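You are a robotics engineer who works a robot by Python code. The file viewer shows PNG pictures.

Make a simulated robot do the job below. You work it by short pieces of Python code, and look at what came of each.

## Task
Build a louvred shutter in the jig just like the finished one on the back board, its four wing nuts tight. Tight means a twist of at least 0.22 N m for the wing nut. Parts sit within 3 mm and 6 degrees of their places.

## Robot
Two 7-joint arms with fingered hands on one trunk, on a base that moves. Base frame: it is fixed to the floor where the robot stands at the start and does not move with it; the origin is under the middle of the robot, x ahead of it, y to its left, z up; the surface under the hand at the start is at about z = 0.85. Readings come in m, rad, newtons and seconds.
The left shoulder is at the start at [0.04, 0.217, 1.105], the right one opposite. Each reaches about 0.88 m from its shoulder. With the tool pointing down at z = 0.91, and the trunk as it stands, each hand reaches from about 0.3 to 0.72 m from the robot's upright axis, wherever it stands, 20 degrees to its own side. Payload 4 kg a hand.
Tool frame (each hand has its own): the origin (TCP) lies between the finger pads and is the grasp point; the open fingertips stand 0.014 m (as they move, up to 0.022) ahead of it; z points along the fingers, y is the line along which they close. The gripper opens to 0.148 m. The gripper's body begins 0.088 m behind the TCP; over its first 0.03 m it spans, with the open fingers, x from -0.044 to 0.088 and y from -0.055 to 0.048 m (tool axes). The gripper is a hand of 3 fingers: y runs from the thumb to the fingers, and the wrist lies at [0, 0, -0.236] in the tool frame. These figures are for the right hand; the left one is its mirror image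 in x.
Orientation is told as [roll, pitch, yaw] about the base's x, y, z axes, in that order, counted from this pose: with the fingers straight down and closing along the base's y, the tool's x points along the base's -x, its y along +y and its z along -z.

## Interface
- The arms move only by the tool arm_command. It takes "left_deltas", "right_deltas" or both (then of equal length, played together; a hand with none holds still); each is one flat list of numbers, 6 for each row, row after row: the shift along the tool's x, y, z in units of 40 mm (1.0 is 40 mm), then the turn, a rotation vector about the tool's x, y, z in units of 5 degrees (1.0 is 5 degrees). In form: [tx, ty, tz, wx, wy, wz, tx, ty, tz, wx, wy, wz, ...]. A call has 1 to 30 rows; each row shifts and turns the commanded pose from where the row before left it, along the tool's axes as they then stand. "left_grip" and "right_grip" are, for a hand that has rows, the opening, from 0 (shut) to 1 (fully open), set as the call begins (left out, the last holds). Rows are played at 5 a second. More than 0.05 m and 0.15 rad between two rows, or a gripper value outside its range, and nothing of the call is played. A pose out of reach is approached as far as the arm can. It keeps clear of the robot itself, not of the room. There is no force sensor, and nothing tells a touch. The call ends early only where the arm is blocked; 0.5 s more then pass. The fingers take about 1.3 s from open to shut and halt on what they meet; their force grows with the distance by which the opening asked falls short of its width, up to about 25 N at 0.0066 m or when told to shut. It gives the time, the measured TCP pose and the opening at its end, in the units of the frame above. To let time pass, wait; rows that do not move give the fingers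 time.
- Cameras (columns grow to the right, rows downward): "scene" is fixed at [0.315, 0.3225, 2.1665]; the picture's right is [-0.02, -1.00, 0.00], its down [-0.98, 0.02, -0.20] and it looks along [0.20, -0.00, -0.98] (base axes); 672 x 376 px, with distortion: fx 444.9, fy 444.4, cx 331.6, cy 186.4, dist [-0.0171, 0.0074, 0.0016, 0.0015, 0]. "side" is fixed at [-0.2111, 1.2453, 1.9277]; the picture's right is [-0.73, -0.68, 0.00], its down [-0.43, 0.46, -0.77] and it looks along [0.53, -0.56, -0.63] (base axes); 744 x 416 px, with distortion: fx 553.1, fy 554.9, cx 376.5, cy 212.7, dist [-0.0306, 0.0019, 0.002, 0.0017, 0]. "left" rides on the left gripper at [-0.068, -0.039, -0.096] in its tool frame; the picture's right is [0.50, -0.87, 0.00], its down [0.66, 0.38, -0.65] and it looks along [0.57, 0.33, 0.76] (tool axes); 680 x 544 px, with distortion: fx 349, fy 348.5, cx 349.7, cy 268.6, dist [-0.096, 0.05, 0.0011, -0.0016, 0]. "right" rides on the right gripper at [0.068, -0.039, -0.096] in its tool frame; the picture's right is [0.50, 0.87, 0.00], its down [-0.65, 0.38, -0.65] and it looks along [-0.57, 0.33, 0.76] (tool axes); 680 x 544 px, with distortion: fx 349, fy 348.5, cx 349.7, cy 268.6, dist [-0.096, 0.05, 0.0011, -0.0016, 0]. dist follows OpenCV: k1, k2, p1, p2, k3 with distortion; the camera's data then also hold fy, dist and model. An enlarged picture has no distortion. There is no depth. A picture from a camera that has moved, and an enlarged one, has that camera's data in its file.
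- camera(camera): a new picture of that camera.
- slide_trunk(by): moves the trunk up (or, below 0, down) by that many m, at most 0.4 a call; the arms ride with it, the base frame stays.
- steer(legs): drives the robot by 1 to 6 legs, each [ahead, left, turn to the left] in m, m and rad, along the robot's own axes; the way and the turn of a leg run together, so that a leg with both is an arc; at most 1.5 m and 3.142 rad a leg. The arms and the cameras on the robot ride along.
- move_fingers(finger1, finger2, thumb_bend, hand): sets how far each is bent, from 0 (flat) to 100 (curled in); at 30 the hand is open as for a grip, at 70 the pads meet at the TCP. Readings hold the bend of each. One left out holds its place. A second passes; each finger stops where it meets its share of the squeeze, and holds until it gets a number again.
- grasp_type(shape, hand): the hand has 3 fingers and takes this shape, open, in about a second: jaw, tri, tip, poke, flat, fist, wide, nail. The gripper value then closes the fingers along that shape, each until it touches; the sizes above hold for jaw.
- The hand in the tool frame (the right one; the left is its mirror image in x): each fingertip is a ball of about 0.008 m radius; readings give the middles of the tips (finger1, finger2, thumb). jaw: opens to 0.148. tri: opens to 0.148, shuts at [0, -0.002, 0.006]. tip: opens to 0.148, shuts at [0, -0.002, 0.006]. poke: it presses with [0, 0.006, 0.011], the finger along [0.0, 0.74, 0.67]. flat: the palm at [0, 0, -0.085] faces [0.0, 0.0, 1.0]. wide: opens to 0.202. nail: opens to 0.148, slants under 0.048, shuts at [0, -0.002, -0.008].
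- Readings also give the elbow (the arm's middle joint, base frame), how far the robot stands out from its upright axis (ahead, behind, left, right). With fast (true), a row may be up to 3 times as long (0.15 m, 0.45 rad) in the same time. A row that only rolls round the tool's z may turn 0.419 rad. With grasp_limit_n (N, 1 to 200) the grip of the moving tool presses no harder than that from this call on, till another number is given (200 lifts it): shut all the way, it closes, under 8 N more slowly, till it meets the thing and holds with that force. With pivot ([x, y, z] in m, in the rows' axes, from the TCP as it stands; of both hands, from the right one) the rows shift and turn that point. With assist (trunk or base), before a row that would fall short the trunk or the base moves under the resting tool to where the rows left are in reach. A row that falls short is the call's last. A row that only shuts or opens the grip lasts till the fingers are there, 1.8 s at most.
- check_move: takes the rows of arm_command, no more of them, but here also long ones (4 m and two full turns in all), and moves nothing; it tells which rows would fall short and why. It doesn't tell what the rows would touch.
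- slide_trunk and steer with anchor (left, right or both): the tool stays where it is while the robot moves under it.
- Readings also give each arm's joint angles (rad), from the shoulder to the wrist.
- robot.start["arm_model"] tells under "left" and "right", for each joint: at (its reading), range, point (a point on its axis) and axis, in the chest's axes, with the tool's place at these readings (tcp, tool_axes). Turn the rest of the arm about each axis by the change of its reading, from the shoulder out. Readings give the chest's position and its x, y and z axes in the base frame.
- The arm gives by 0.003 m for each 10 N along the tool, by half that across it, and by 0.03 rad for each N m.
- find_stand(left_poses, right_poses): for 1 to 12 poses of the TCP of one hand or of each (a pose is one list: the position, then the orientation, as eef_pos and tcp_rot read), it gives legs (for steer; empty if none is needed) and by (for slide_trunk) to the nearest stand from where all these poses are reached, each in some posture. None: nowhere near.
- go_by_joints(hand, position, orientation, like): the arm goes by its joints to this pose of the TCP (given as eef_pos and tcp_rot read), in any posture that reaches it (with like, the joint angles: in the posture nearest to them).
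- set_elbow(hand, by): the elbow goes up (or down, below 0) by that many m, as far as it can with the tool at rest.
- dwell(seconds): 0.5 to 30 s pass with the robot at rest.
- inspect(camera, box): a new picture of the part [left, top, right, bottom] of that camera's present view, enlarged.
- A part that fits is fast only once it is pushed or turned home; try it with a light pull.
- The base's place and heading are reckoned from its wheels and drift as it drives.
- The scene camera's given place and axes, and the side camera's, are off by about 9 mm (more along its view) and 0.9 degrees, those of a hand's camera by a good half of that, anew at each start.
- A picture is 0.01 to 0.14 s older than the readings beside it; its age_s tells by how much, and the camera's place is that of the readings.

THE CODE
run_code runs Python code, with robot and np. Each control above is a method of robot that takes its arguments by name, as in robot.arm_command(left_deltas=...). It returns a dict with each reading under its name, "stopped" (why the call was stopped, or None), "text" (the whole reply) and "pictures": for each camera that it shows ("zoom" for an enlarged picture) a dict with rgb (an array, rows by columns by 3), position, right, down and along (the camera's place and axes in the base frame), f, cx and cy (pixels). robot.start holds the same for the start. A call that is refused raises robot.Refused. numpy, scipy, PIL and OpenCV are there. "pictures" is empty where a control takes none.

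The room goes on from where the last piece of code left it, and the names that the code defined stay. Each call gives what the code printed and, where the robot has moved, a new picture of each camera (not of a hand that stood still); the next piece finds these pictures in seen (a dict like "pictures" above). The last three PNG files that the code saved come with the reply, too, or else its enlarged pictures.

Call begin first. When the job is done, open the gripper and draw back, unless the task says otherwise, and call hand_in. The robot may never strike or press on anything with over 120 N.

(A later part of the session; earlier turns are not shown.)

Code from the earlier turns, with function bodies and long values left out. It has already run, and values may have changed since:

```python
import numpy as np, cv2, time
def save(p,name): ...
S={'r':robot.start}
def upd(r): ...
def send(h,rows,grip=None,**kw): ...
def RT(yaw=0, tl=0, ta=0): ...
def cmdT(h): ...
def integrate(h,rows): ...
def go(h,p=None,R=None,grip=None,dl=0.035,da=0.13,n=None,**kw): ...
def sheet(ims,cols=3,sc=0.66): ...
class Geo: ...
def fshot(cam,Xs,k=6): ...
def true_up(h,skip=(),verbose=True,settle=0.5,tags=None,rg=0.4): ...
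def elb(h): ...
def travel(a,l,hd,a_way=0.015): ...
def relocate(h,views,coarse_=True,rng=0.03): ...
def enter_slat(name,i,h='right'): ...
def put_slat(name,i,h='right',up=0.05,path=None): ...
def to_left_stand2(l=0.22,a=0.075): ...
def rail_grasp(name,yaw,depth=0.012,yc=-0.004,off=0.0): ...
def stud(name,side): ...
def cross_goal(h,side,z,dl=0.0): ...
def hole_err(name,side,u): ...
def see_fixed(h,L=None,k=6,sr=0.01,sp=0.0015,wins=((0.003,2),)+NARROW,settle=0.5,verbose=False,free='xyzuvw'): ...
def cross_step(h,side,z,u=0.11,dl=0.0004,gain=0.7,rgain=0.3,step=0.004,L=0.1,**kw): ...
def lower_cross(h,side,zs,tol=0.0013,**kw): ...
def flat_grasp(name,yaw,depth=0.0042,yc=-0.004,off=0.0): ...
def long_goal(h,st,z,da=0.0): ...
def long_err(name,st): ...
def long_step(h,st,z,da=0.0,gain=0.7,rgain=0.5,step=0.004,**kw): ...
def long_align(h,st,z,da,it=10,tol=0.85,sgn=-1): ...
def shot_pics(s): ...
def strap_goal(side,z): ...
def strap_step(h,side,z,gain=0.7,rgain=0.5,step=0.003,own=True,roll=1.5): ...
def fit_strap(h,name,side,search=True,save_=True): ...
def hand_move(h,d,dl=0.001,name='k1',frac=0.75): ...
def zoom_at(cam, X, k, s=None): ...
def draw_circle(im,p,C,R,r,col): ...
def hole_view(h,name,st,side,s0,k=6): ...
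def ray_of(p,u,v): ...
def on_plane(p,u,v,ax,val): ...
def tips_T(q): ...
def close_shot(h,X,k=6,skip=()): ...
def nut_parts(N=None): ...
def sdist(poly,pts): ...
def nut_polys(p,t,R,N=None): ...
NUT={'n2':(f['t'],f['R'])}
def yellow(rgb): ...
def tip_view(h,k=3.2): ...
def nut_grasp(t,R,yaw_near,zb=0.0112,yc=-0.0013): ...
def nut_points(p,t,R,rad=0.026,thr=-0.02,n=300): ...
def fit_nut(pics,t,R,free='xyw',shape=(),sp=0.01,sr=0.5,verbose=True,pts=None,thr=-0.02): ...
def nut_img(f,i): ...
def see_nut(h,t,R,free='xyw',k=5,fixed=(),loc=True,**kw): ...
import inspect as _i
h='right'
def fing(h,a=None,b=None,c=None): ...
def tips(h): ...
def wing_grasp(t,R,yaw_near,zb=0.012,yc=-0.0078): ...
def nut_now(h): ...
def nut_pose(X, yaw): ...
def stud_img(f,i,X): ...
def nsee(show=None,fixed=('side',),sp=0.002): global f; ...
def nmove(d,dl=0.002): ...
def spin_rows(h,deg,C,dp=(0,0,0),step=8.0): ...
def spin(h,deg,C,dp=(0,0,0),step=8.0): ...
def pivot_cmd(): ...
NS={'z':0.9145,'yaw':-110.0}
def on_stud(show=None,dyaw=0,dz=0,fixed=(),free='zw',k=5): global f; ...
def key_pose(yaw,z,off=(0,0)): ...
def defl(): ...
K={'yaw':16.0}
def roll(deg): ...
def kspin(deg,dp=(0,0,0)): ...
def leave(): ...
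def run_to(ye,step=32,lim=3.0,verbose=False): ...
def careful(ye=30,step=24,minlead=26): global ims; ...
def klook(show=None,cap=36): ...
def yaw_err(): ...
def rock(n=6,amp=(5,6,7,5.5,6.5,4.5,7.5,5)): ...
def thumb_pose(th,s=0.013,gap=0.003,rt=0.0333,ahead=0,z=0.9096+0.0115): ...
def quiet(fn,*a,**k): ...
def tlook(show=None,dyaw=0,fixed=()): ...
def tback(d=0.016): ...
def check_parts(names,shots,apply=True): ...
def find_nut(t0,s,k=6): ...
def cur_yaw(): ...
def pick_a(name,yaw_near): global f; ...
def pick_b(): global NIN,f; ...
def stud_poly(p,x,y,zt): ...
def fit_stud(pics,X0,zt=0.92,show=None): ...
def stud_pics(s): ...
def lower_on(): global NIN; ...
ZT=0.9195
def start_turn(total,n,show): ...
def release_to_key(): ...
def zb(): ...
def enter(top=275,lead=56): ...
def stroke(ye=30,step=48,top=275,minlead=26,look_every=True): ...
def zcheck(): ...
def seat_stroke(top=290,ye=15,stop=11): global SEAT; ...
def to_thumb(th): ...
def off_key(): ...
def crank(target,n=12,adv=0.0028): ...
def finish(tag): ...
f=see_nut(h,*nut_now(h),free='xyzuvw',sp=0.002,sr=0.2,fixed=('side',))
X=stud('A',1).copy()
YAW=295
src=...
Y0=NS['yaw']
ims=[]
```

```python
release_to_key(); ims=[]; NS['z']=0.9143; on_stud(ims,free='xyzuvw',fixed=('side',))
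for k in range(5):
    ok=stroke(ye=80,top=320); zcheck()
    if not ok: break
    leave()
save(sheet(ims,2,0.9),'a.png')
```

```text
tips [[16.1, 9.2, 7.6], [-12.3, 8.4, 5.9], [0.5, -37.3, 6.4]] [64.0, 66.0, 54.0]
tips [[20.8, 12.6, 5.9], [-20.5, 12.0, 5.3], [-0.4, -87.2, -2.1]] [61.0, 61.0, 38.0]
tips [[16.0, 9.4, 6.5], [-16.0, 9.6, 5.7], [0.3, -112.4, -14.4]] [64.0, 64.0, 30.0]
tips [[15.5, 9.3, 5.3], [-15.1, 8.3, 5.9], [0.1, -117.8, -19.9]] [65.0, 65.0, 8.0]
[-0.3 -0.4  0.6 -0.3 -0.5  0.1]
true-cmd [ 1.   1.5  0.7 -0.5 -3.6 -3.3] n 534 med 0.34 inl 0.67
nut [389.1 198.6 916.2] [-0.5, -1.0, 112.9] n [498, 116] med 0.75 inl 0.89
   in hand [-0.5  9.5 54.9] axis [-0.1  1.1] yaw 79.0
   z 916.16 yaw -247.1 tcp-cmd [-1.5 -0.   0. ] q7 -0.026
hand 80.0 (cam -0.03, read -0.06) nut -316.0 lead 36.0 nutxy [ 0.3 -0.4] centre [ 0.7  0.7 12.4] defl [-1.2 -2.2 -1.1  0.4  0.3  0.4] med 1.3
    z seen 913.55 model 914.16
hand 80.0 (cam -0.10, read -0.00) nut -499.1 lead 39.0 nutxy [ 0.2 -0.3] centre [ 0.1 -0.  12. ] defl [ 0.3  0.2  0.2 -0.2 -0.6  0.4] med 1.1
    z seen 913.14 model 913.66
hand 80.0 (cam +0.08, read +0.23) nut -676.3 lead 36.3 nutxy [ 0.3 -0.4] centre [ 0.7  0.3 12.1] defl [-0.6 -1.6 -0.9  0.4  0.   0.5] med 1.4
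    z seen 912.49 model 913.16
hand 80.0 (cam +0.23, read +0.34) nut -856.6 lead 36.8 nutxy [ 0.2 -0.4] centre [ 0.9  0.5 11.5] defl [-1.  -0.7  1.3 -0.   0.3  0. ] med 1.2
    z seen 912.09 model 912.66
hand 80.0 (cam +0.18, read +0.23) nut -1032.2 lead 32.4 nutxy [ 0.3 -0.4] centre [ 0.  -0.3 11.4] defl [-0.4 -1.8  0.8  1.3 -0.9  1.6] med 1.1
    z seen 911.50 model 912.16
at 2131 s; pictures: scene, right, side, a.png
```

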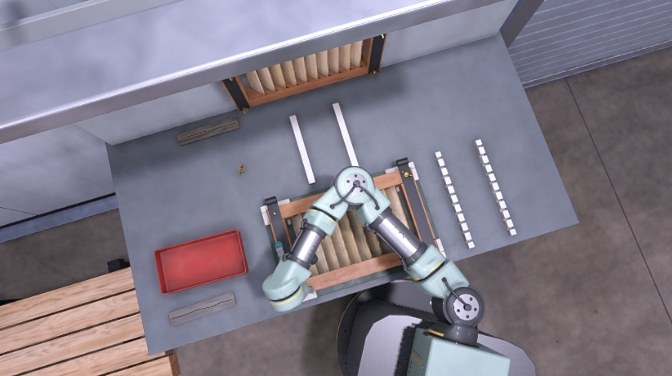

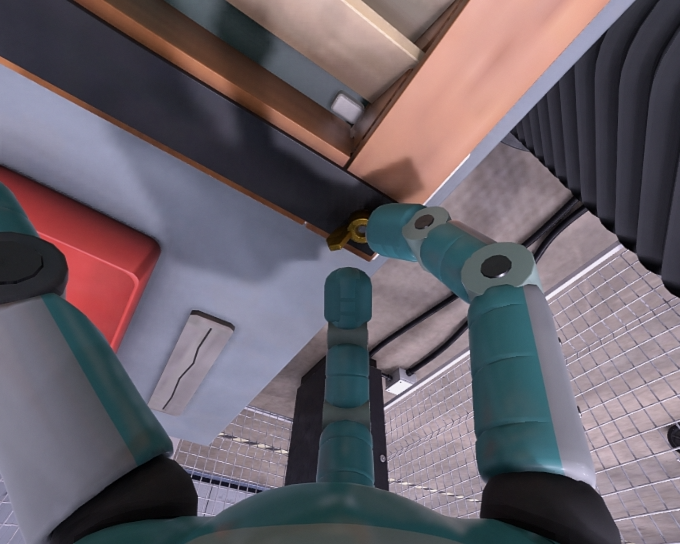

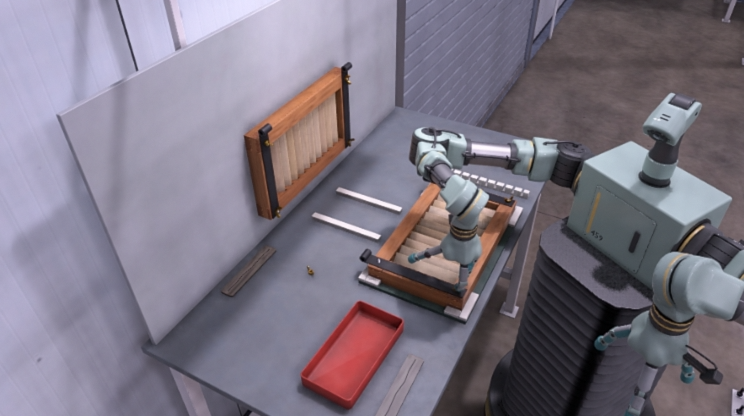

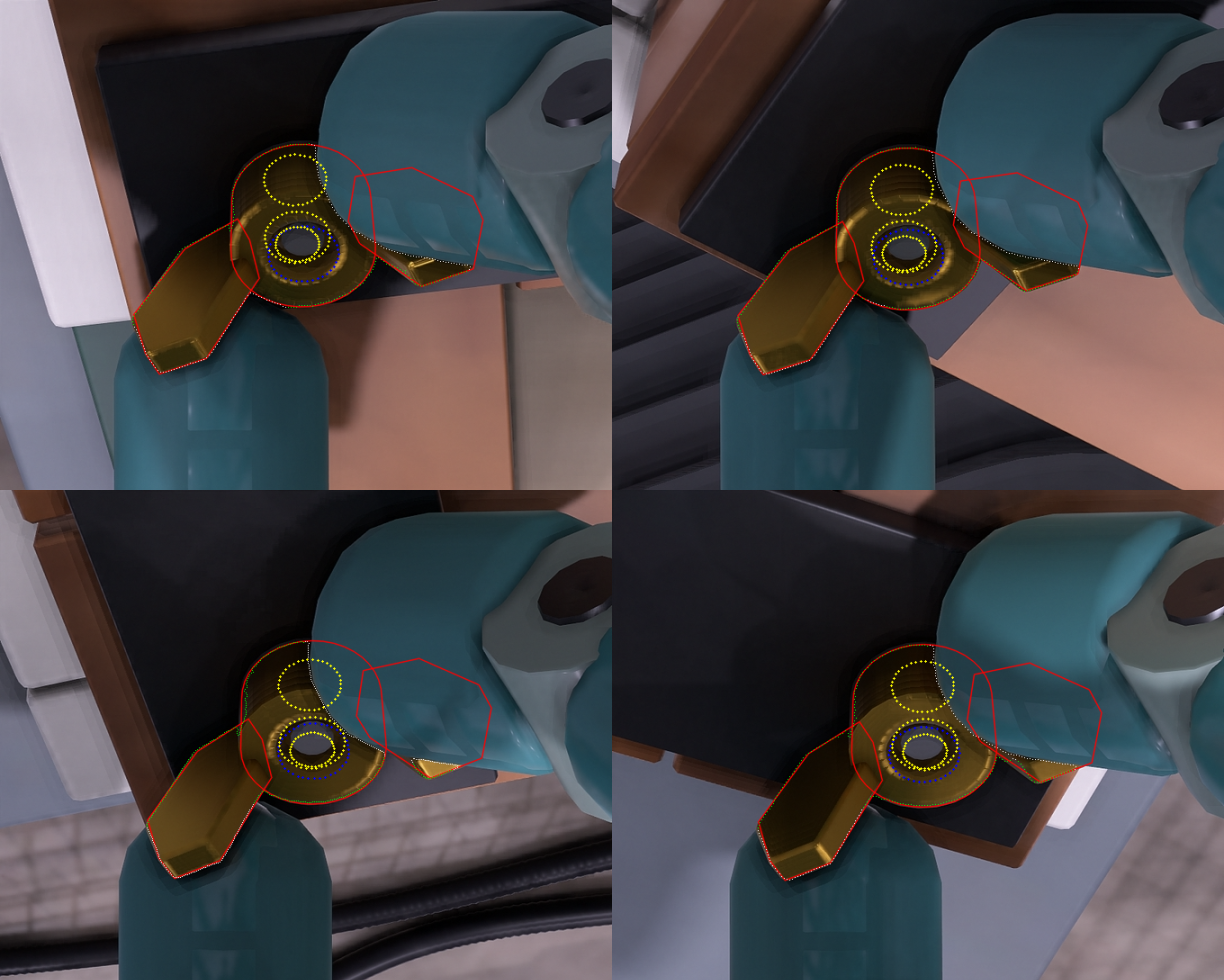

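```python
X[:2]+=[0.0002,-0.0003]
for k in range(5):
    ok=stroke(ye=80,top=320,step=48 if k<4 else 28); zcheck()
    if not ok: break
    leave()
if ok: print('seat'); ok=seat_stroke(top=320,ye=50)
save(sheet(ims,2,0.9),'a.png')
```

```text
hand 80.0 (cam +0.23, read +0.46) nut -1206.4 lead 26.7 nutxy [-0.  -0.1] centre [-0.1  1.2 12.3] defl [ 1.8 -0.5 -1.1  1.   0.3  0.3] med 1.4
    z seen 911.55 model 911.66
hand 80.0 (cam +0.14, read +0.29) nut -1399.2 lead 39.4 nutxy [-2.7  2.3] centre [ 1.1 -2.2 14.9] defl [-1.2 -1.4  0.2 -0.9  0.1 -1.4] med 1.2
    z seen 916.06 model 911.16
hand 80.0 (cam +0.01, read +0.06) nut -1576.6 lead 36.6 nutxy [ 0.1 -0.1] centre [ 0.3 -0.4 11.7] defl [-1.1 -1.6  0.1  0.9  0.1  0.2] med 1.2
    z seen 910.53 model 910.66
hand 80.0 (cam +0.29, read +0.46) nut -1757.1 lead 37.4 nutxy [0.  0.2] centre [-0.9 -0.1 10.6] defl [ 0.3 -1.7 -0.9 -1.4  0.   0.2] med 1.2
    z seen 910.27 model 910.16
hand 250.9 (cam +0.23, read +0.11) nut -1758.1 lead 29.2 nutxy [0.1 0.4] centre [-0.3  0.2 11. ] defl [0.7 0.1 0.2 0.5 0.6 0.2] med 1.3
hand 222.9 (cam +0.38, read +0.32) nut -1792.2 lead 35.4 nutxy [-0.   0.3] centre [-0.2  0.5 11.2] defl [-0.3 -0.5  0.9 -0.6  0.4  0.2] med 0.9
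hand 194.9 (cam +0.25, read +0.25) nut -1819.4 lead 34.6 nutxy [0.  0.3] centre [ 0.6  0.9 12.2] defl [-0.3 -0.5  0.9 -0.6  0.4  0.2] med 1.2
hand 166.9 (cam +0.37, read +0.27) nut -1847.5 lead 34.8 nutxy [-3.2  0.1] centre [-0.3  0.2 11.1] defl [-0.3 -0.5  0.9 -0.6  0.4  0.2] med 0.8
hand 138.9 (cam +0.15, read +0.14) nut -1875.9 lead 34.9 nutxy [0.3 0.2] centre [ 0.3  0.6 11.9] defl [-0.3 -0.5  0.9 -0.6  0.4  0.2] med 1.0
hand 110.9 (cam +0.15, read +0.24) nut -1903.7 lead 34.7 nutxy [-3.   0.3] centre [ 0.2 -0.3 12.5] defl [-0.3 -0.5  0.9 -0.6  0.4  0.2] med 1.1
hand 80.0 (cam -0.12, read +0.11) nut -1935.7 lead 35.5 nutxy [-3.   2.8] centre [ 1.3 -3.1 15.9] defl [-0.3 -0.3  0.9  0.6  0.4  0.4] med 1.4
    z seen 914.83 model 909.66
seat
hand 280.3 (cam +0.22, read +0.31) nut -1933.7 lead 54.3 nutxy [0.1 0.1] centre [-0.3  1.  11.4] defl [ 0.4  0.5 -0.4  0.6 -0.1  0.5] med 1.4
hand 260.3 (cam +0.06, read +0.14) nut -1933.5 lead 33.9 nutxy [0.1 0.4] centre [ 0.3  0.3 10.1] defl [ 0.4  0.5 -0.4  0.6 -0.1  0.5] med 1.1
hand 246.3 (cam +0.36, read +0.39) nut -1944.4 lead 31.1 nutxy [0.1 0.2] centre [-0.7  0.4 11.1] defl [0.9 0.5 2.  0.6 0.2 0.5] med 1.4
hand 232.3 (cam +0.17, read +0.18) nut -1956.7 lead 29.2 nutxy [0.3 0.1] centre [-0.2  0.7 11.3] defl [ 1.2  0.7 -0.2  0.8  0.7  0.3] med 1.2
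hand 218.3 (cam +0.13, read +0.15) nut -1969.1 lead 27.5 nutxy [0.1 0.2] centre [ 0.5  0.6 11.7] defl [ 1.2  0.7 -0.2  0.8  0.7  0.3] med 1.2
hand 204.3 (cam +0.29, read +0.22) nut -1981.0 lead 25.6 nutxy [0.1 0.2] centre [ 0.6  0.6 12.5] defl [ 1.2  0.7 -0.2  0.8  0.7  0.3] med 1.3
hand 190.3 (cam +0.18, read +0.19) nut -1991.5 lead 22.1 nutxy [0.3 0.2] centre [ 0.5 -0.3 12.6] defl [ 3.3  0.5  0.8  1.5  0.5 -0.1] med 0.9
hand 176.3 (cam +0.19, read +0.32) nut -2002.9 lead 19.5 nutxy [-3.4  0.4] centre [ 0.7 -0.2 13.4] defl [ 3.2  0.5  0.9  1.5 -0.1 -0.1] med 1.2
hand 166.3 (cam +0.34, read +0.34) nut -2010.7 lead 17.4 nutxy [0.4 0. ] centre [-0.2 -0.6 11.5] defl [ 3.2  1.9  0.4  1.6 -0.5  0.1] med 0.8
hand 156.3 (cam +0.42, read +0.31) nut -2019.3 lead 16.1 nutxy [-3.5  0.1] centre [-0.5 -0.3 11.2] defl [ 3.2  1.9  0.4  1.6 -0.5  0.1] med 0.7
hand 146.3 (cam +0.52, read +0.46) nut -2027.8 lead 14.7 nutxy [-3.6  0.1] centre [-0.6  0.2 11.5] defl [ 3.7  2.3 -0.7  2.1 -0.9  0. ] med 0.9
hand 136.3 (cam +0.64, read +0.60) nut -2034.5 lead 11.5 nutxy [0.4 0.3] centre [ 0.2  0.3 11.9] defl [ 3.7  2.8 -0.7  3.1 -0.9  0.7] med 1.5
hand 126.3 (cam +0.40, read +0.35) nut -2042.7 lead 9.4 nutxy [0.2 0.6] centre [ 0.5 -0.1 12.9] defl [ 5.1  3.2  0.9  2.7 -0.8  1.2] med 1.1
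at 2225 s; pictures: scene, right, side, a.png
```

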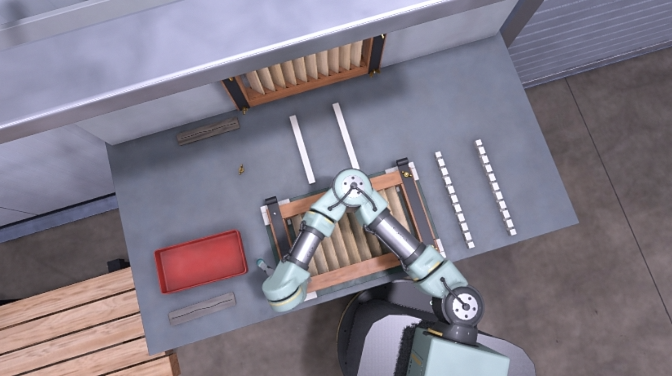

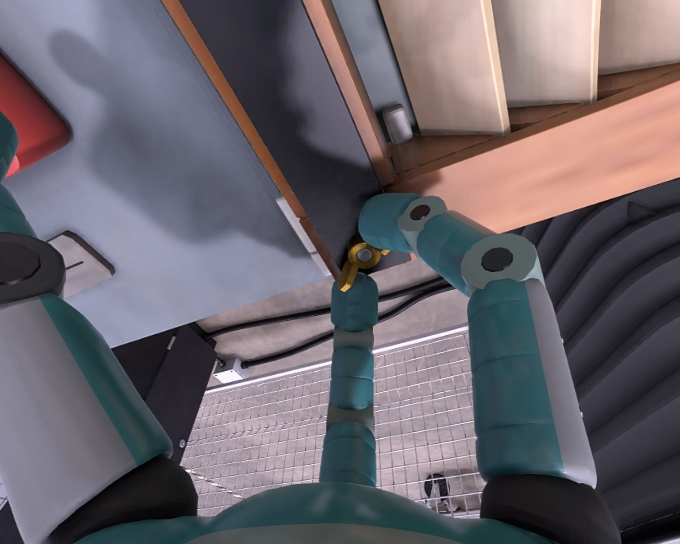

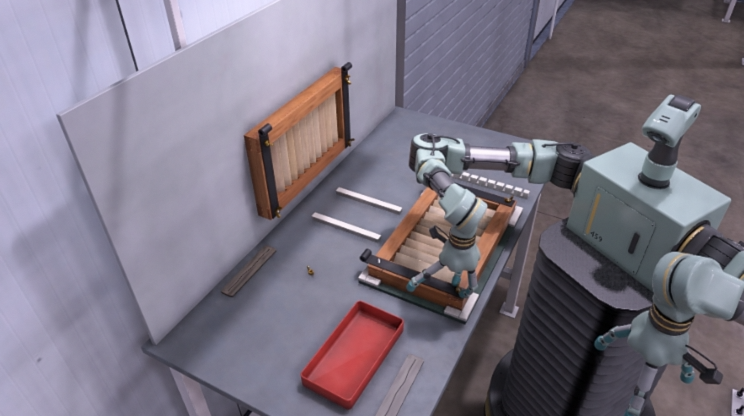

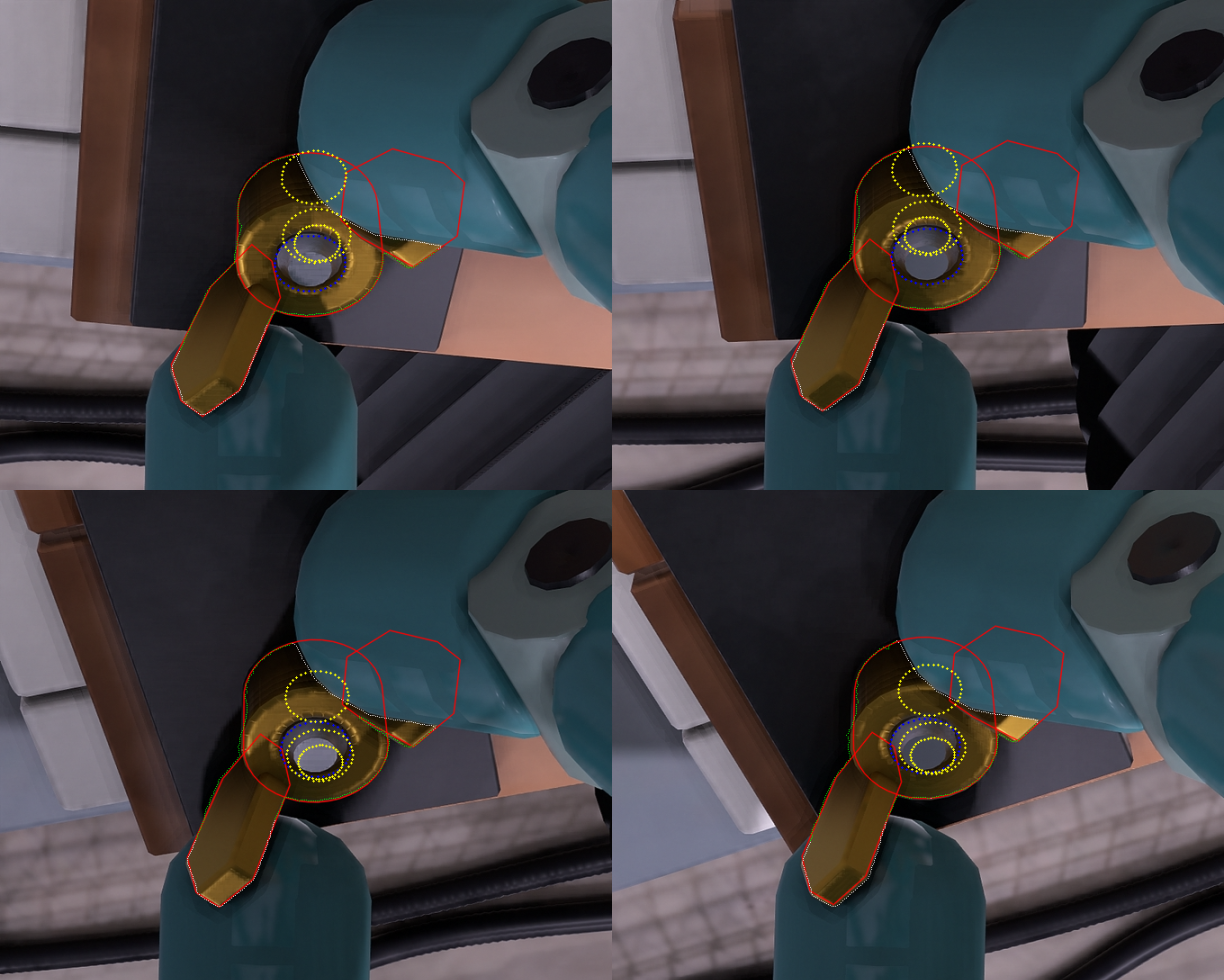

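```python
off_key(); p,R=cmdT(h)
ss=relocate(h,[([0.43,0.17,0.99],RT(K['yaw'])),([0.43,0.17,0.99],RT(250))],coarse_=False); K['yaw']=250
sh2=ss+[fshot(c,[np.array([0.5,0.15,0.9])],4) for c in ('side','scene')]
check_parts(('s1','s2','k1','r1'),sh2,apply=True)
ims=[]; on_stud(ims,free='xyzuvw',fixed=('side',)); X[:2]=f['t'][:2]; print(X)
ims=[]; to_thumb(NS['yaw']%180)
print(crank(-2094,n=6)); save(sheet(ims,2,0.9),'a.png')
```

```text
locate right n 629 med 0.32 inl 0.68 shift [-0.3 -0.6  0.5 -3.8 -2.1  2.3] sd [0.5 0.2 0.2 0.7 1.9 0.5]
W -0.2084 [ 0.0248 -0.1625  0.0002] dz 0.0005
locate right n 1304 med 0.16 inl 0.95 shift [ 2.   1.1 -0.6 -0.4 -1.1 -1.8] sd [0.2 0.1 0.2 0.4 0.8 0.3]
W -0.2093 [ 0.0255 -0.1616  0.0002] dz -0.0001
 true-cmd [[-1.0, 0.5, -1.3, -2.6, -4.8, 2.9], [-1.6, 2.3, -1.1, -1.3, -2.6, 4.3]]
base [ 0.041 -0.097] 59.7
s1 at [0.389  0.0005 0.9052] [ 0.    0.03 89.9 ] moved [ 0.1  0.4  0.   0.   0.  -0. ] sd [0.  0.1 0.3] n [106, 145, 107, 118] med 0.25
s2 at [0.6108 0.0009 0.9053] [ 0.    0.03 89.9 ] moved [0.1 0.  0.  0.  0.  0. ] sd [0.1 0.2 0.5] n [0, 111, 176, 31] med 0.11
k1 at [0.5013 0.1983 0.9095] [-0.01  0.07  0.01] moved [-0.  -0.2  0.   0.   0.  -0.8] sd [0.1 0.  0.3] n [100, 202, 302, 57] med 0.32
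r1 at [0.4998 0.1989 0.8622] [  -0.07    0.08 -179.88] moved [-0.2  0.1  0.   0.   0.  -0.6] sd [0.2 0.  0.6] n [62, 64, 239, 24] med 0.22
nut [390.2 198.  909.3] [-0.8, -0.0, 117.8] n [339, 339] med 1.43 inl 0.61
   in hand [ 10.4 -45.7  79.5] axis [-0.7 -0.4] yaw -47.6
   z 909.26 yaw -2042.2 tcp-cmd [-0.2  0.8  0.1] q7 -1.18
[0.39018716 0.19802284 0.862     ]
tips [[72.3, 42.4, 5.8], [-67.9, 38.4, 5.6], [-0.2, -26.3, 8.3]] [29.0, 32.0, 62.0]
tips [[77.4, 45.0, 1.5], [-79.1, 45.6, 1.1], [0.7, -21.1, 4.7]] [23.0, 22.0, 63.0]
true-cmd [-0.6 -0.5  0.6  6.1  4.4  1.1] n 999 med 0.17 inl 0.90
yaw 289.7503338434676 [1.859, 0.625, -1.758, 1.957, -1.911, 1.761, -1.688]
nut -2040.5 xy [0.  0.1] give [ 1.1  0.4 -0.5] thumb [  0.7 -21.1   4.7] s,n,z [ 17.1 -10.2  12.6] med 3.3 T~-0.03
nut -2041.5 xy [0.3 0.1] give [ 0.  -2.4  0.9] thumb [ -0.2 -17.5   1.7] s,n,z [14.1 -7.5 14.4] med 1.9 T~0.08
nut -2042.0 xy [0.3 0.2] give [-0.5 -4.  -0.5] thumb [  0.  -17.4   3.3] s,n,z [13.9 -6.4 13.9] med 1.9 T~0.13
nut -2044.5 xy [-0.2  0.1] give [-0.2 -6.1 -1.3] thumb [ -0.1 -19.    2.9] s,n,z [14.2 -7.4 14.6] med 1.7 T~0.20
nut -2054.2 xy [0.1 0.3] give [-0.1 -7.2 -1.7] thumb [ -0.4 -18.3   4.8] s,n,z [12.7 -7.6 12.5] med 0.8 T~0.21
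nut -2062.6 xy [0.1 0.3] give [-0.7 -7.1 -1.2] thumb [  0.  -18.    3.6] s,n,z [13.5 -6.6 13.6] med 1.2 T~0.22
nut -2069.0 xy [0.2 0.3] give [-1.2 -7.3 -2.1] thumb [ -0.4 -18.9   3.7] s,n,z [13.7 -6.6 13.9] med 1.2 T~0.23
None
at 2251 s; pictures: scene, right, side, a.png
```

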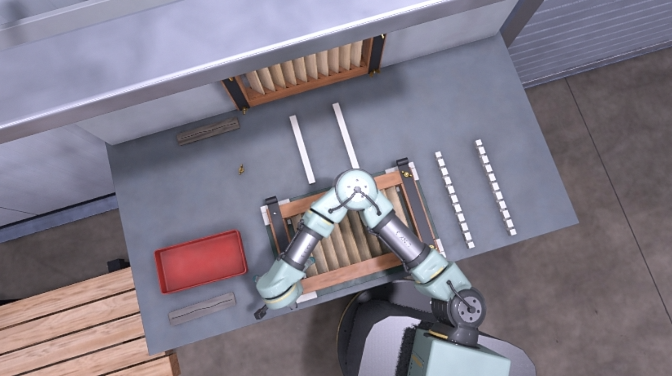

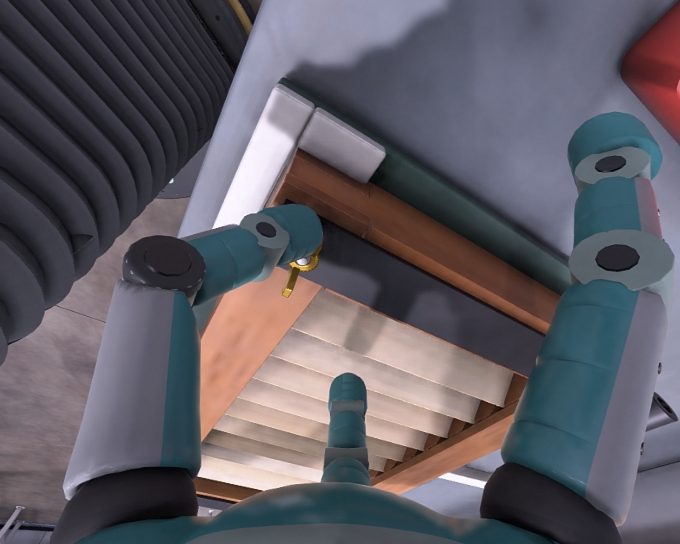

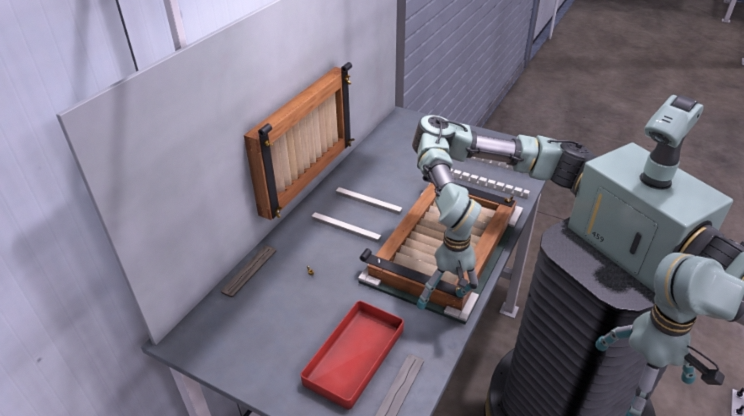

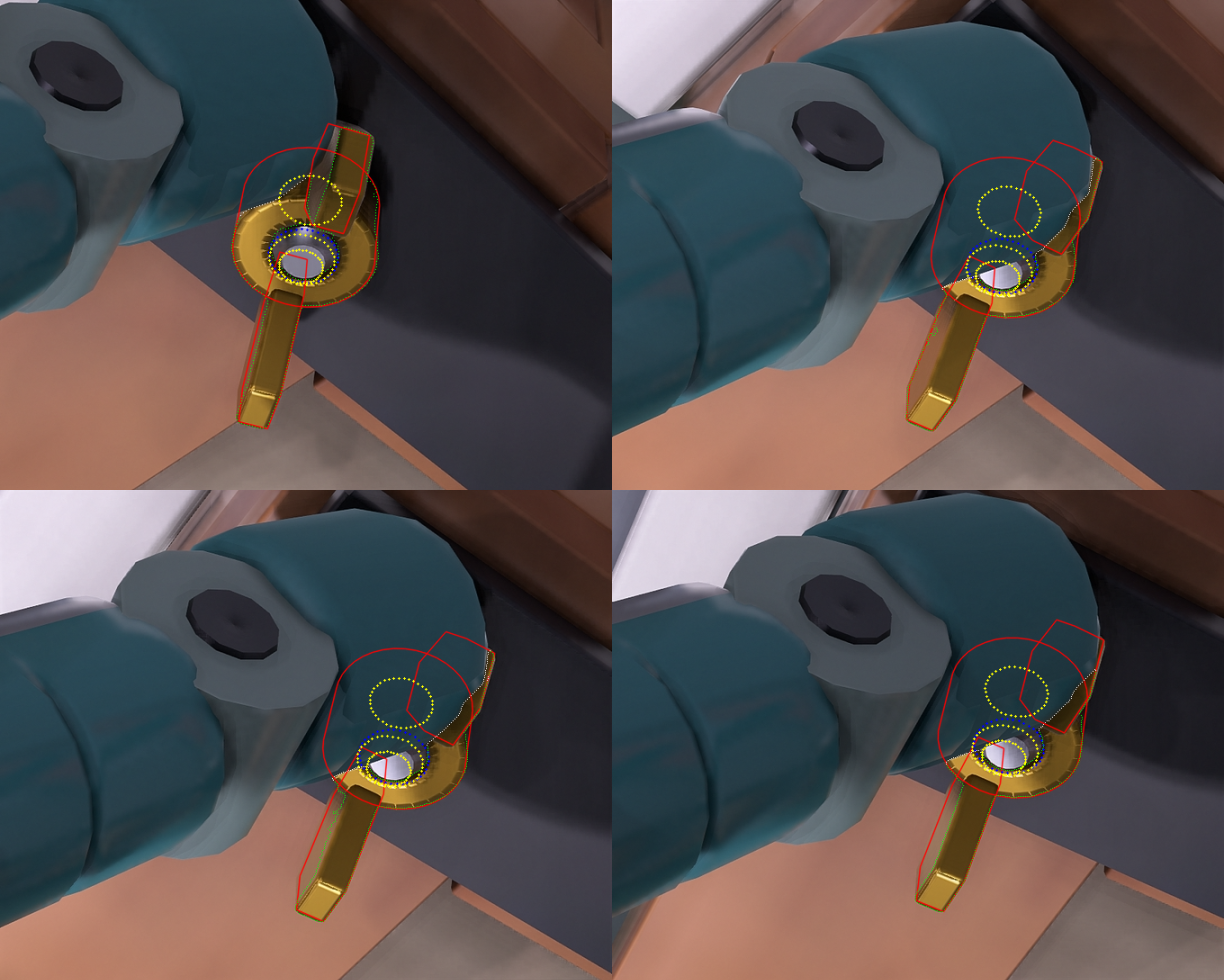

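```python
print(crank(-2096,n=7)); save(sheet(ims,2,0.9),'a.png')
```

```text
nut -2073.3 xy [-0.   0.4] give [-1.6 -6.9 -2.7] thumb [  0.5 -21.1   4.9] s,n,z [15.1 -6.6 12.8] med 1.3 T~0.25
nut -2077.5 xy [0.1 0.3] give [-1.2 -7.5 -3.4] thumb [  0.2 -22.2   4.5] s,n,z [14.7 -6.8 13.8] med 1.3 T~0.26
nut -2084.1 xy [0.2 0.3] give [-0.6 -7.7 -4.2] thumb [ -0.2 -22.9   5.4] s,n,z [14.4 -6.7 13.4] med 1.2 T~0.26
nut -2087.7 xy [0.2 0.3] give [-0.5 -8.4 -4.5] thumb [ -0.8 -23.7   7. ] s,n,z [14.2 -6.4 11.5] med 1.4 T~0.28
nut -2091.4 xy [-0.   0.3] give [-0.8 -8.9 -4.7] thumb [ -0.1 -25.9   8.4] s,n,z [14.8 -7.  10.9] med 2.0 T~0.31
nut -2093.1 xy [0.2 0.3] give [-0.3 -7.9 -5.1] thumb [  0.7 -28.1   9.2] s,n,z [15.8 -6.  11.3] med 1.2 T~0.29
thumb yields
at 2260 s; pictures: scene, right, side, a.png
```

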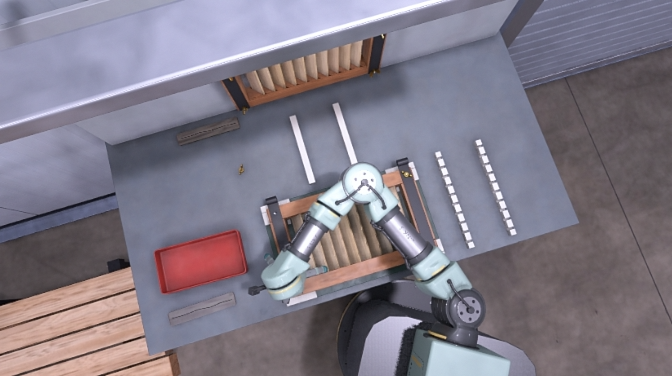

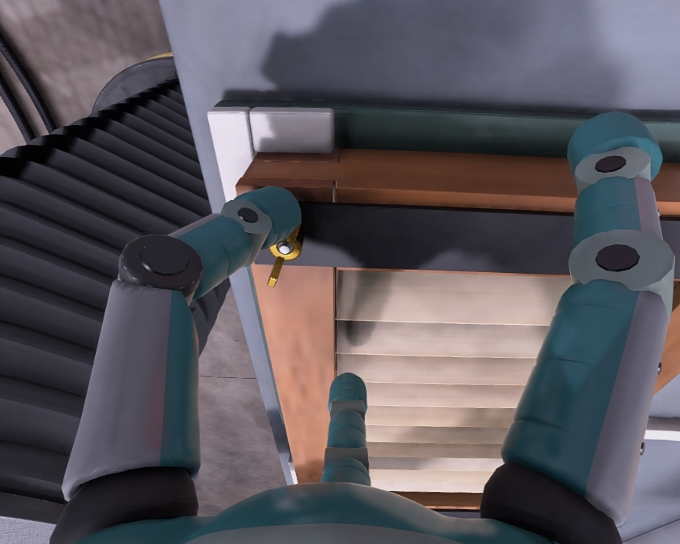

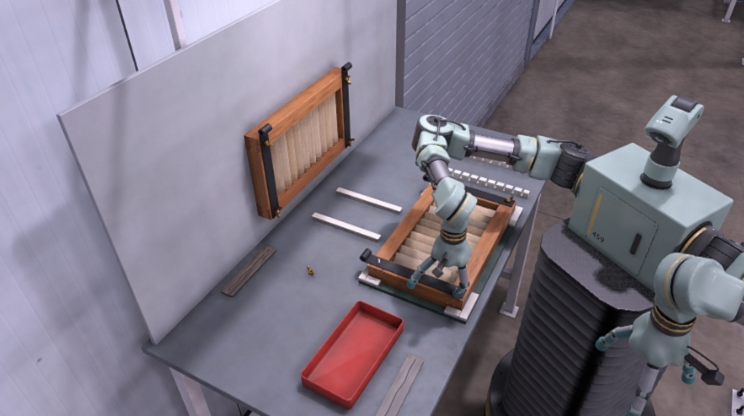

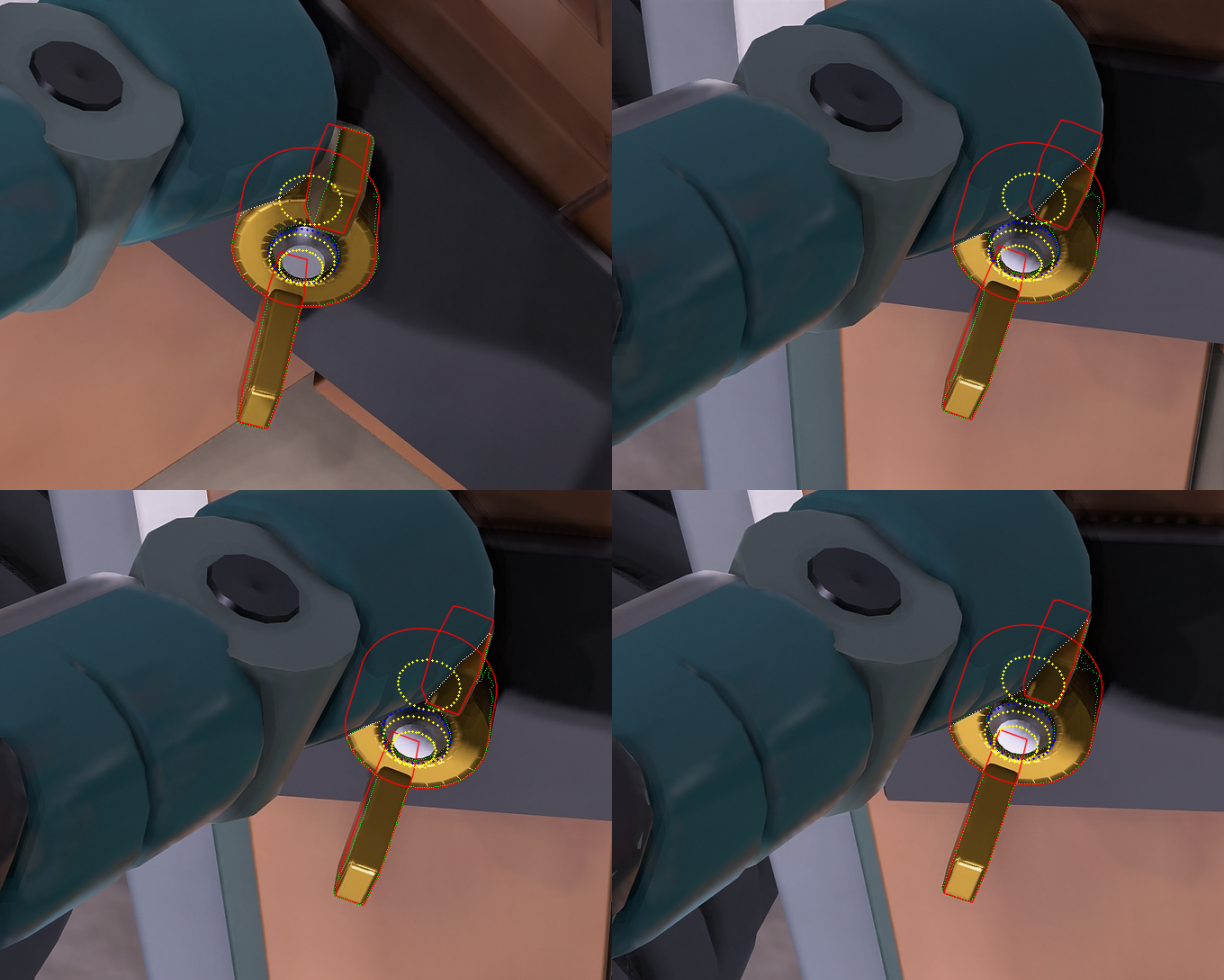

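```python
def tback(d=0.016):
    rows=[[0,-d/4/0.04,-0.0005/0.04,0,0,0]]*4; send(h,rows,None); integrate(h,rows); upd(robot.dwell(seconds=0.5))
sh2=finish('A+'); save(sheet(ims+[sh2[0].pic(1)['rgb']],2,0.9),'a.png')
```

```text
nut -2093.1 xy [0.1 0.3] give [-0.6 -2.3 -0.2] thumb [ -0.6 -16.4   5.4] s,n,z [14.9 -8.6 11.6] med 1.3 T~0.08
true-cmd [-0.   1.1 -0.   2.8  2.6 -1. ] n 1466 med 0.14 inl 0.93
nut [390.3 198.1 909.3] [0.3, 0.2, 67.4] n [340, 343] med 0.64 inl 0.84
   in hand [-16.4  -7.6  76.9] axis [0.3 0. ] yaw -6.8
   z 909.29 yaw -2092.6 tcp-cmd [ 0. -0. -0.] q7 -0.974
{'A-': {'start': 11, 'seat': -1800, 'final': -1925}, 'B-': {'start': 12.422465433692738, 'final': np.float64(-1931.8749772070285), 'xy': array([ 0.60968681, -0.19676332])}, 'A+': {'start': -155.06083622053214, 'final': np.float64(-2092.5810552430494), 'xy': array([0.39025286, 0.1980802 ])}}
s1 at [0.3894 0.0003 0.9052] [ 0.    0.03 89.88] moved [ 0.4 -0.2  0.   0.   0.  -0.4] sd [0.1 0.2 0.6] n [102, 119] med 0.32
s2 at [0.6109 0.0008 0.9053] [ 0.    0.03 89.83] moved [ 0.1 -0.1  0.   0.   0.  -1.3] sd [0.1 0.2 0.5] n [286, 53] med 0.14
k1 at [0.5018 0.1979 0.9095] [-0.01  0.07 -0.24] moved [ 0.4 -0.3  0.   0.   0.  -4.4] sd [0.1 0.1 0.6] n [291, 57] med 0.10
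k2 at [ 0.5003 -0.1976  0.9094] [-0.33 -0.03 -0.51] moved [ 1.8 -0.1  0.   0.   0.  -4.5] sd [0.3 0.1 1.1] n [83, 65] med 0.09
r1 at [0.5001 0.1989 0.8622] [  -0.07    0.08 -179.92] moved [ 0.2 -0.1  0.   0.   0.  -0.8] sd [0.2 0.1 1.2] n [228, 23] med 0.14
r2 at [ 0.4997 -0.1969  0.8625] [  0.07  -0.1  179.84] moved [-0.1  0.2  0.   0.   0.  -2. ] sd [0.4 0.1 2. ] n [17, 51] med 0.06
at 2267 s; pictures: scene, right, side, a.png
```

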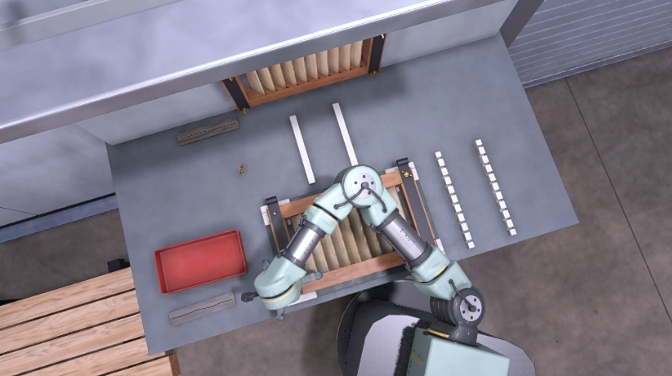

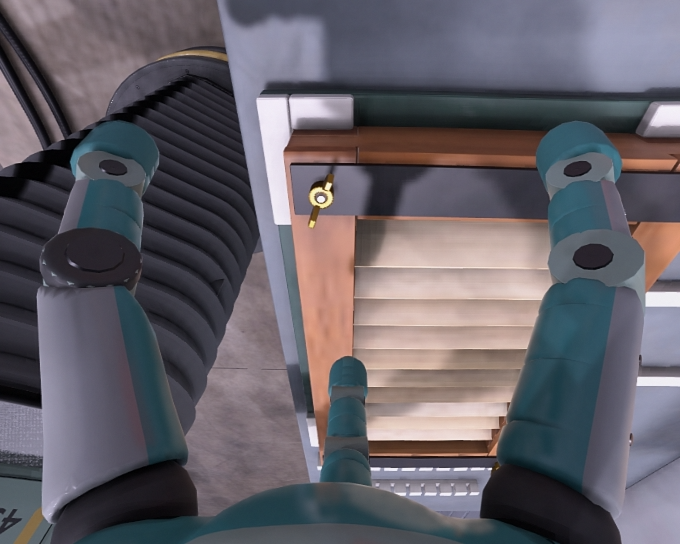

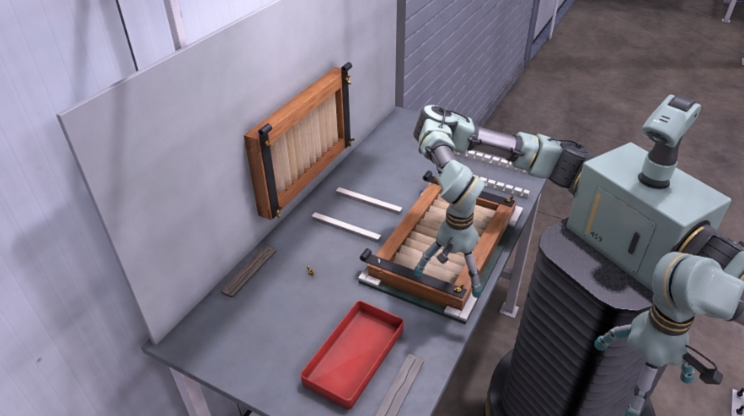

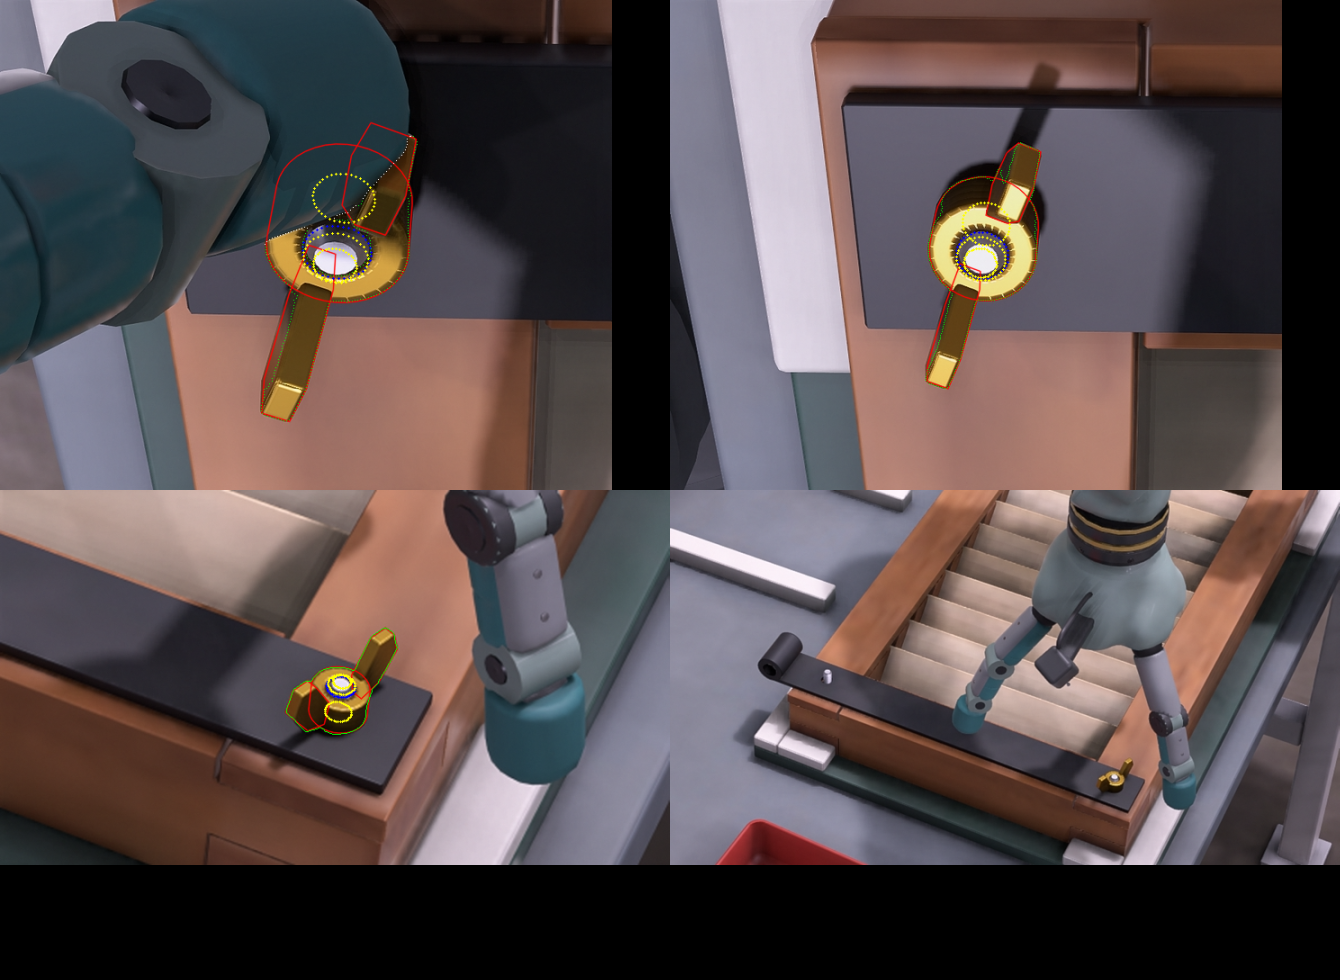

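```python
quiet(check_parts,('s1','s2','k1','r1'),sh2,True)
p,R=cmdT(h); go(h,[p[0],p[1],1.02],R); go(h,[0.52,0.05,1.03],RT(240)); K['yaw']=240
travel(0.065,0.10,60,a_way=0.04); print(cmdT(h)[0])
ss=relocate(h,[([0.60,0.20,1.02],RT(240)),([0.72,0.26,1.0],RT(180))],rng=0.02); K['yaw']=180
print([s_.q for s_ in ss]); print(S['r'][h+'_joint angles'],elb(h))
go(h,[0.76,0.265,0.96],RT(180)); s=true_up(h)
f_=find_nut([0.777,0.265,0.85],s); NUT['n1']=(f_['t'],f_['R']); save(nut_img(f_,0),'a.png')
```

```text
base [0.065 0.097] 59.7
[0.54552745 0.24505299 1.03256481]
coarse [ 9.605 -0.006 -0.    -0.   ]
locate right n 1523 med 0.13 inl 0.96 shift [ 0.3  0.2  0.2 -0.5  0.5 -5.4] sd [0.3 0.1 0.3 0.6 0.9 0.4]
W -0.2087 [ 0.0248 -0.1613  0.0002] dz 0.0002
locate right n 1339 med 0.09 inl 0.97 shift [ 0.8  0.2 -0.7 -1.9 -0.4  0.1] sd [0.2 0.2 0.4 0.8 0.9 0.6]
W -0.2086 [ 0.0252 -0.1612  0.0002] dz -0.0003
 true-cmd [[0.1, -0.8, -0.2, 0.4, 4.0, 0.7], [-0.8, -0.1, 1.0, -2.3, -3.1, 1.5]]
base [0.065 0.097] 59.7
[(1523, np.float64(0.12630391671105512), np.float64(0.9553512803676953)), (1339, np.float64(0.09467330279550881), np.float64(0.9693801344286781))]
[2.063, 1.138, -1.847, 1.468, -2.168, 2.201, -0.991] [0.631 0.001 1.179]
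true-cmd [-0.9  0.9 -1.3 -3.2 -1.6  1.2] n 1157 med 0.12 inl 0.94
[780.5 267.3 850. ] [  0.    0.  154.5] 0.9539304749810777
at 2279 s; pictures: scene, right, left, side, a.png
```

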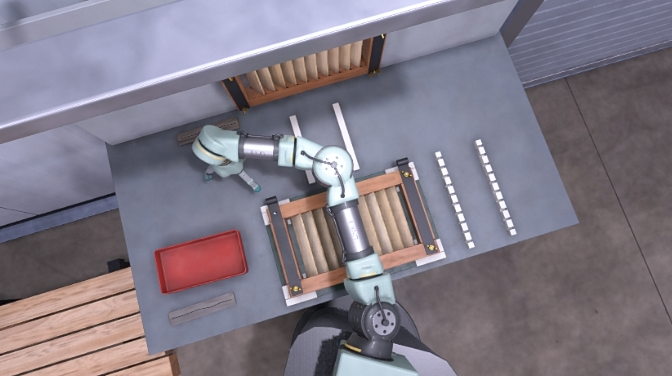

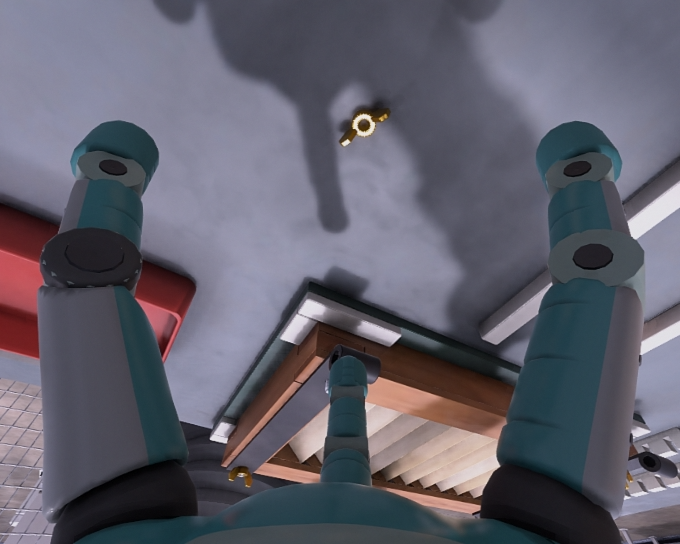

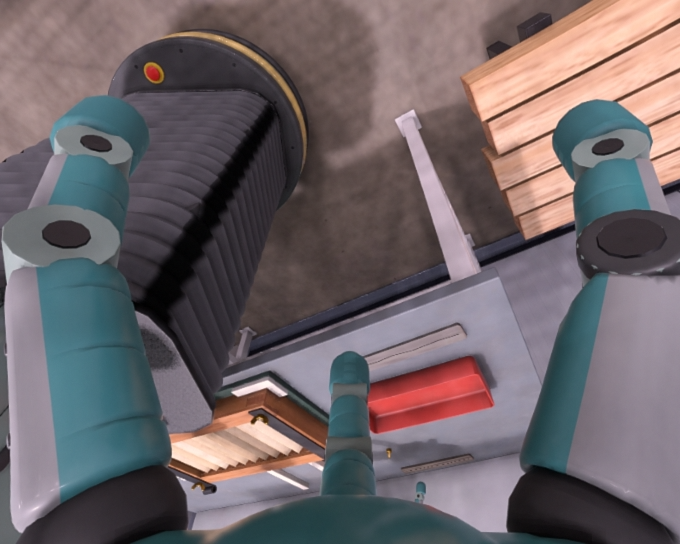

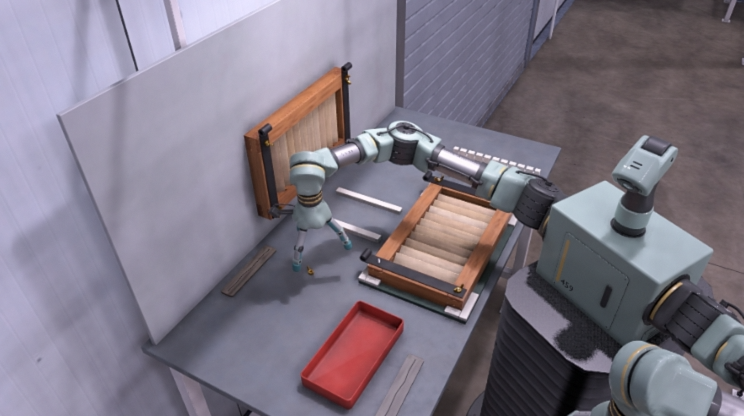

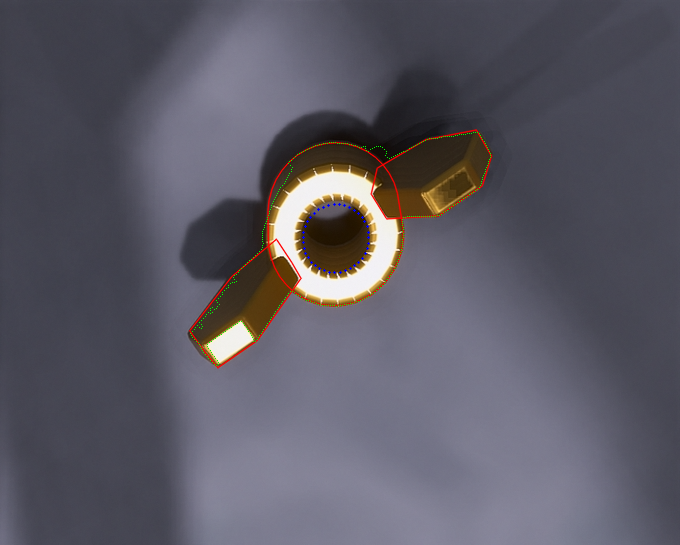

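```python
pick_a('n1',244); save(nut_img(f,0),'a.png')
```

```text
tips [[26.1, 14.9, 6.9], [-25.8, 15.4, 8.5], [-0.1, -37.4, 5.6]] [57.0, 57.0, 54.0]
tips [[15.2, 9.1, 5.4], [-15.3, 9.4, 6.6], [-0.1, -37.4, 5.6]] [65.0, 65.0, 54.0]
true-cmd [ 1.8 -1.6  1.2 -0.4  2.8 -5.5] n 52 med 0.32 inl 0.67
nut [779.2 267.7 850. ] [0.0, 0.0, 154.5] n [448] med 0.48 inl 0.92
   in hand [ 0.2 -8.1 37.3] axis [ 0.2 -0.3] yaw 89.9
locate: too few edges
true-cmd [-0.9  1.7 -1.2  3.7  3.7 -2.7] n 0 med 9.00 inl 0.00
nut [780.2 267.9 850. ] [0.0, 0.0, 154.5] n [341] med 0.79 inl 0.85
   in hand [ 1.2 -7.3 19.2] axis [0.1 0.3] yaw -89.7
tips [[15.2, 9.1, 5.4], [-15.3, 9.4, 6.6], [-0.1, -37.4, 5.6]] [65.0, 65.0, 54.0]
[1.775, 1.105, -1.895, 1.216, -1.986, 1.763, -2.117] [0.562, 0.3092, 1.13]
at 2292 s; pictures: scene, right, side, a.png
```

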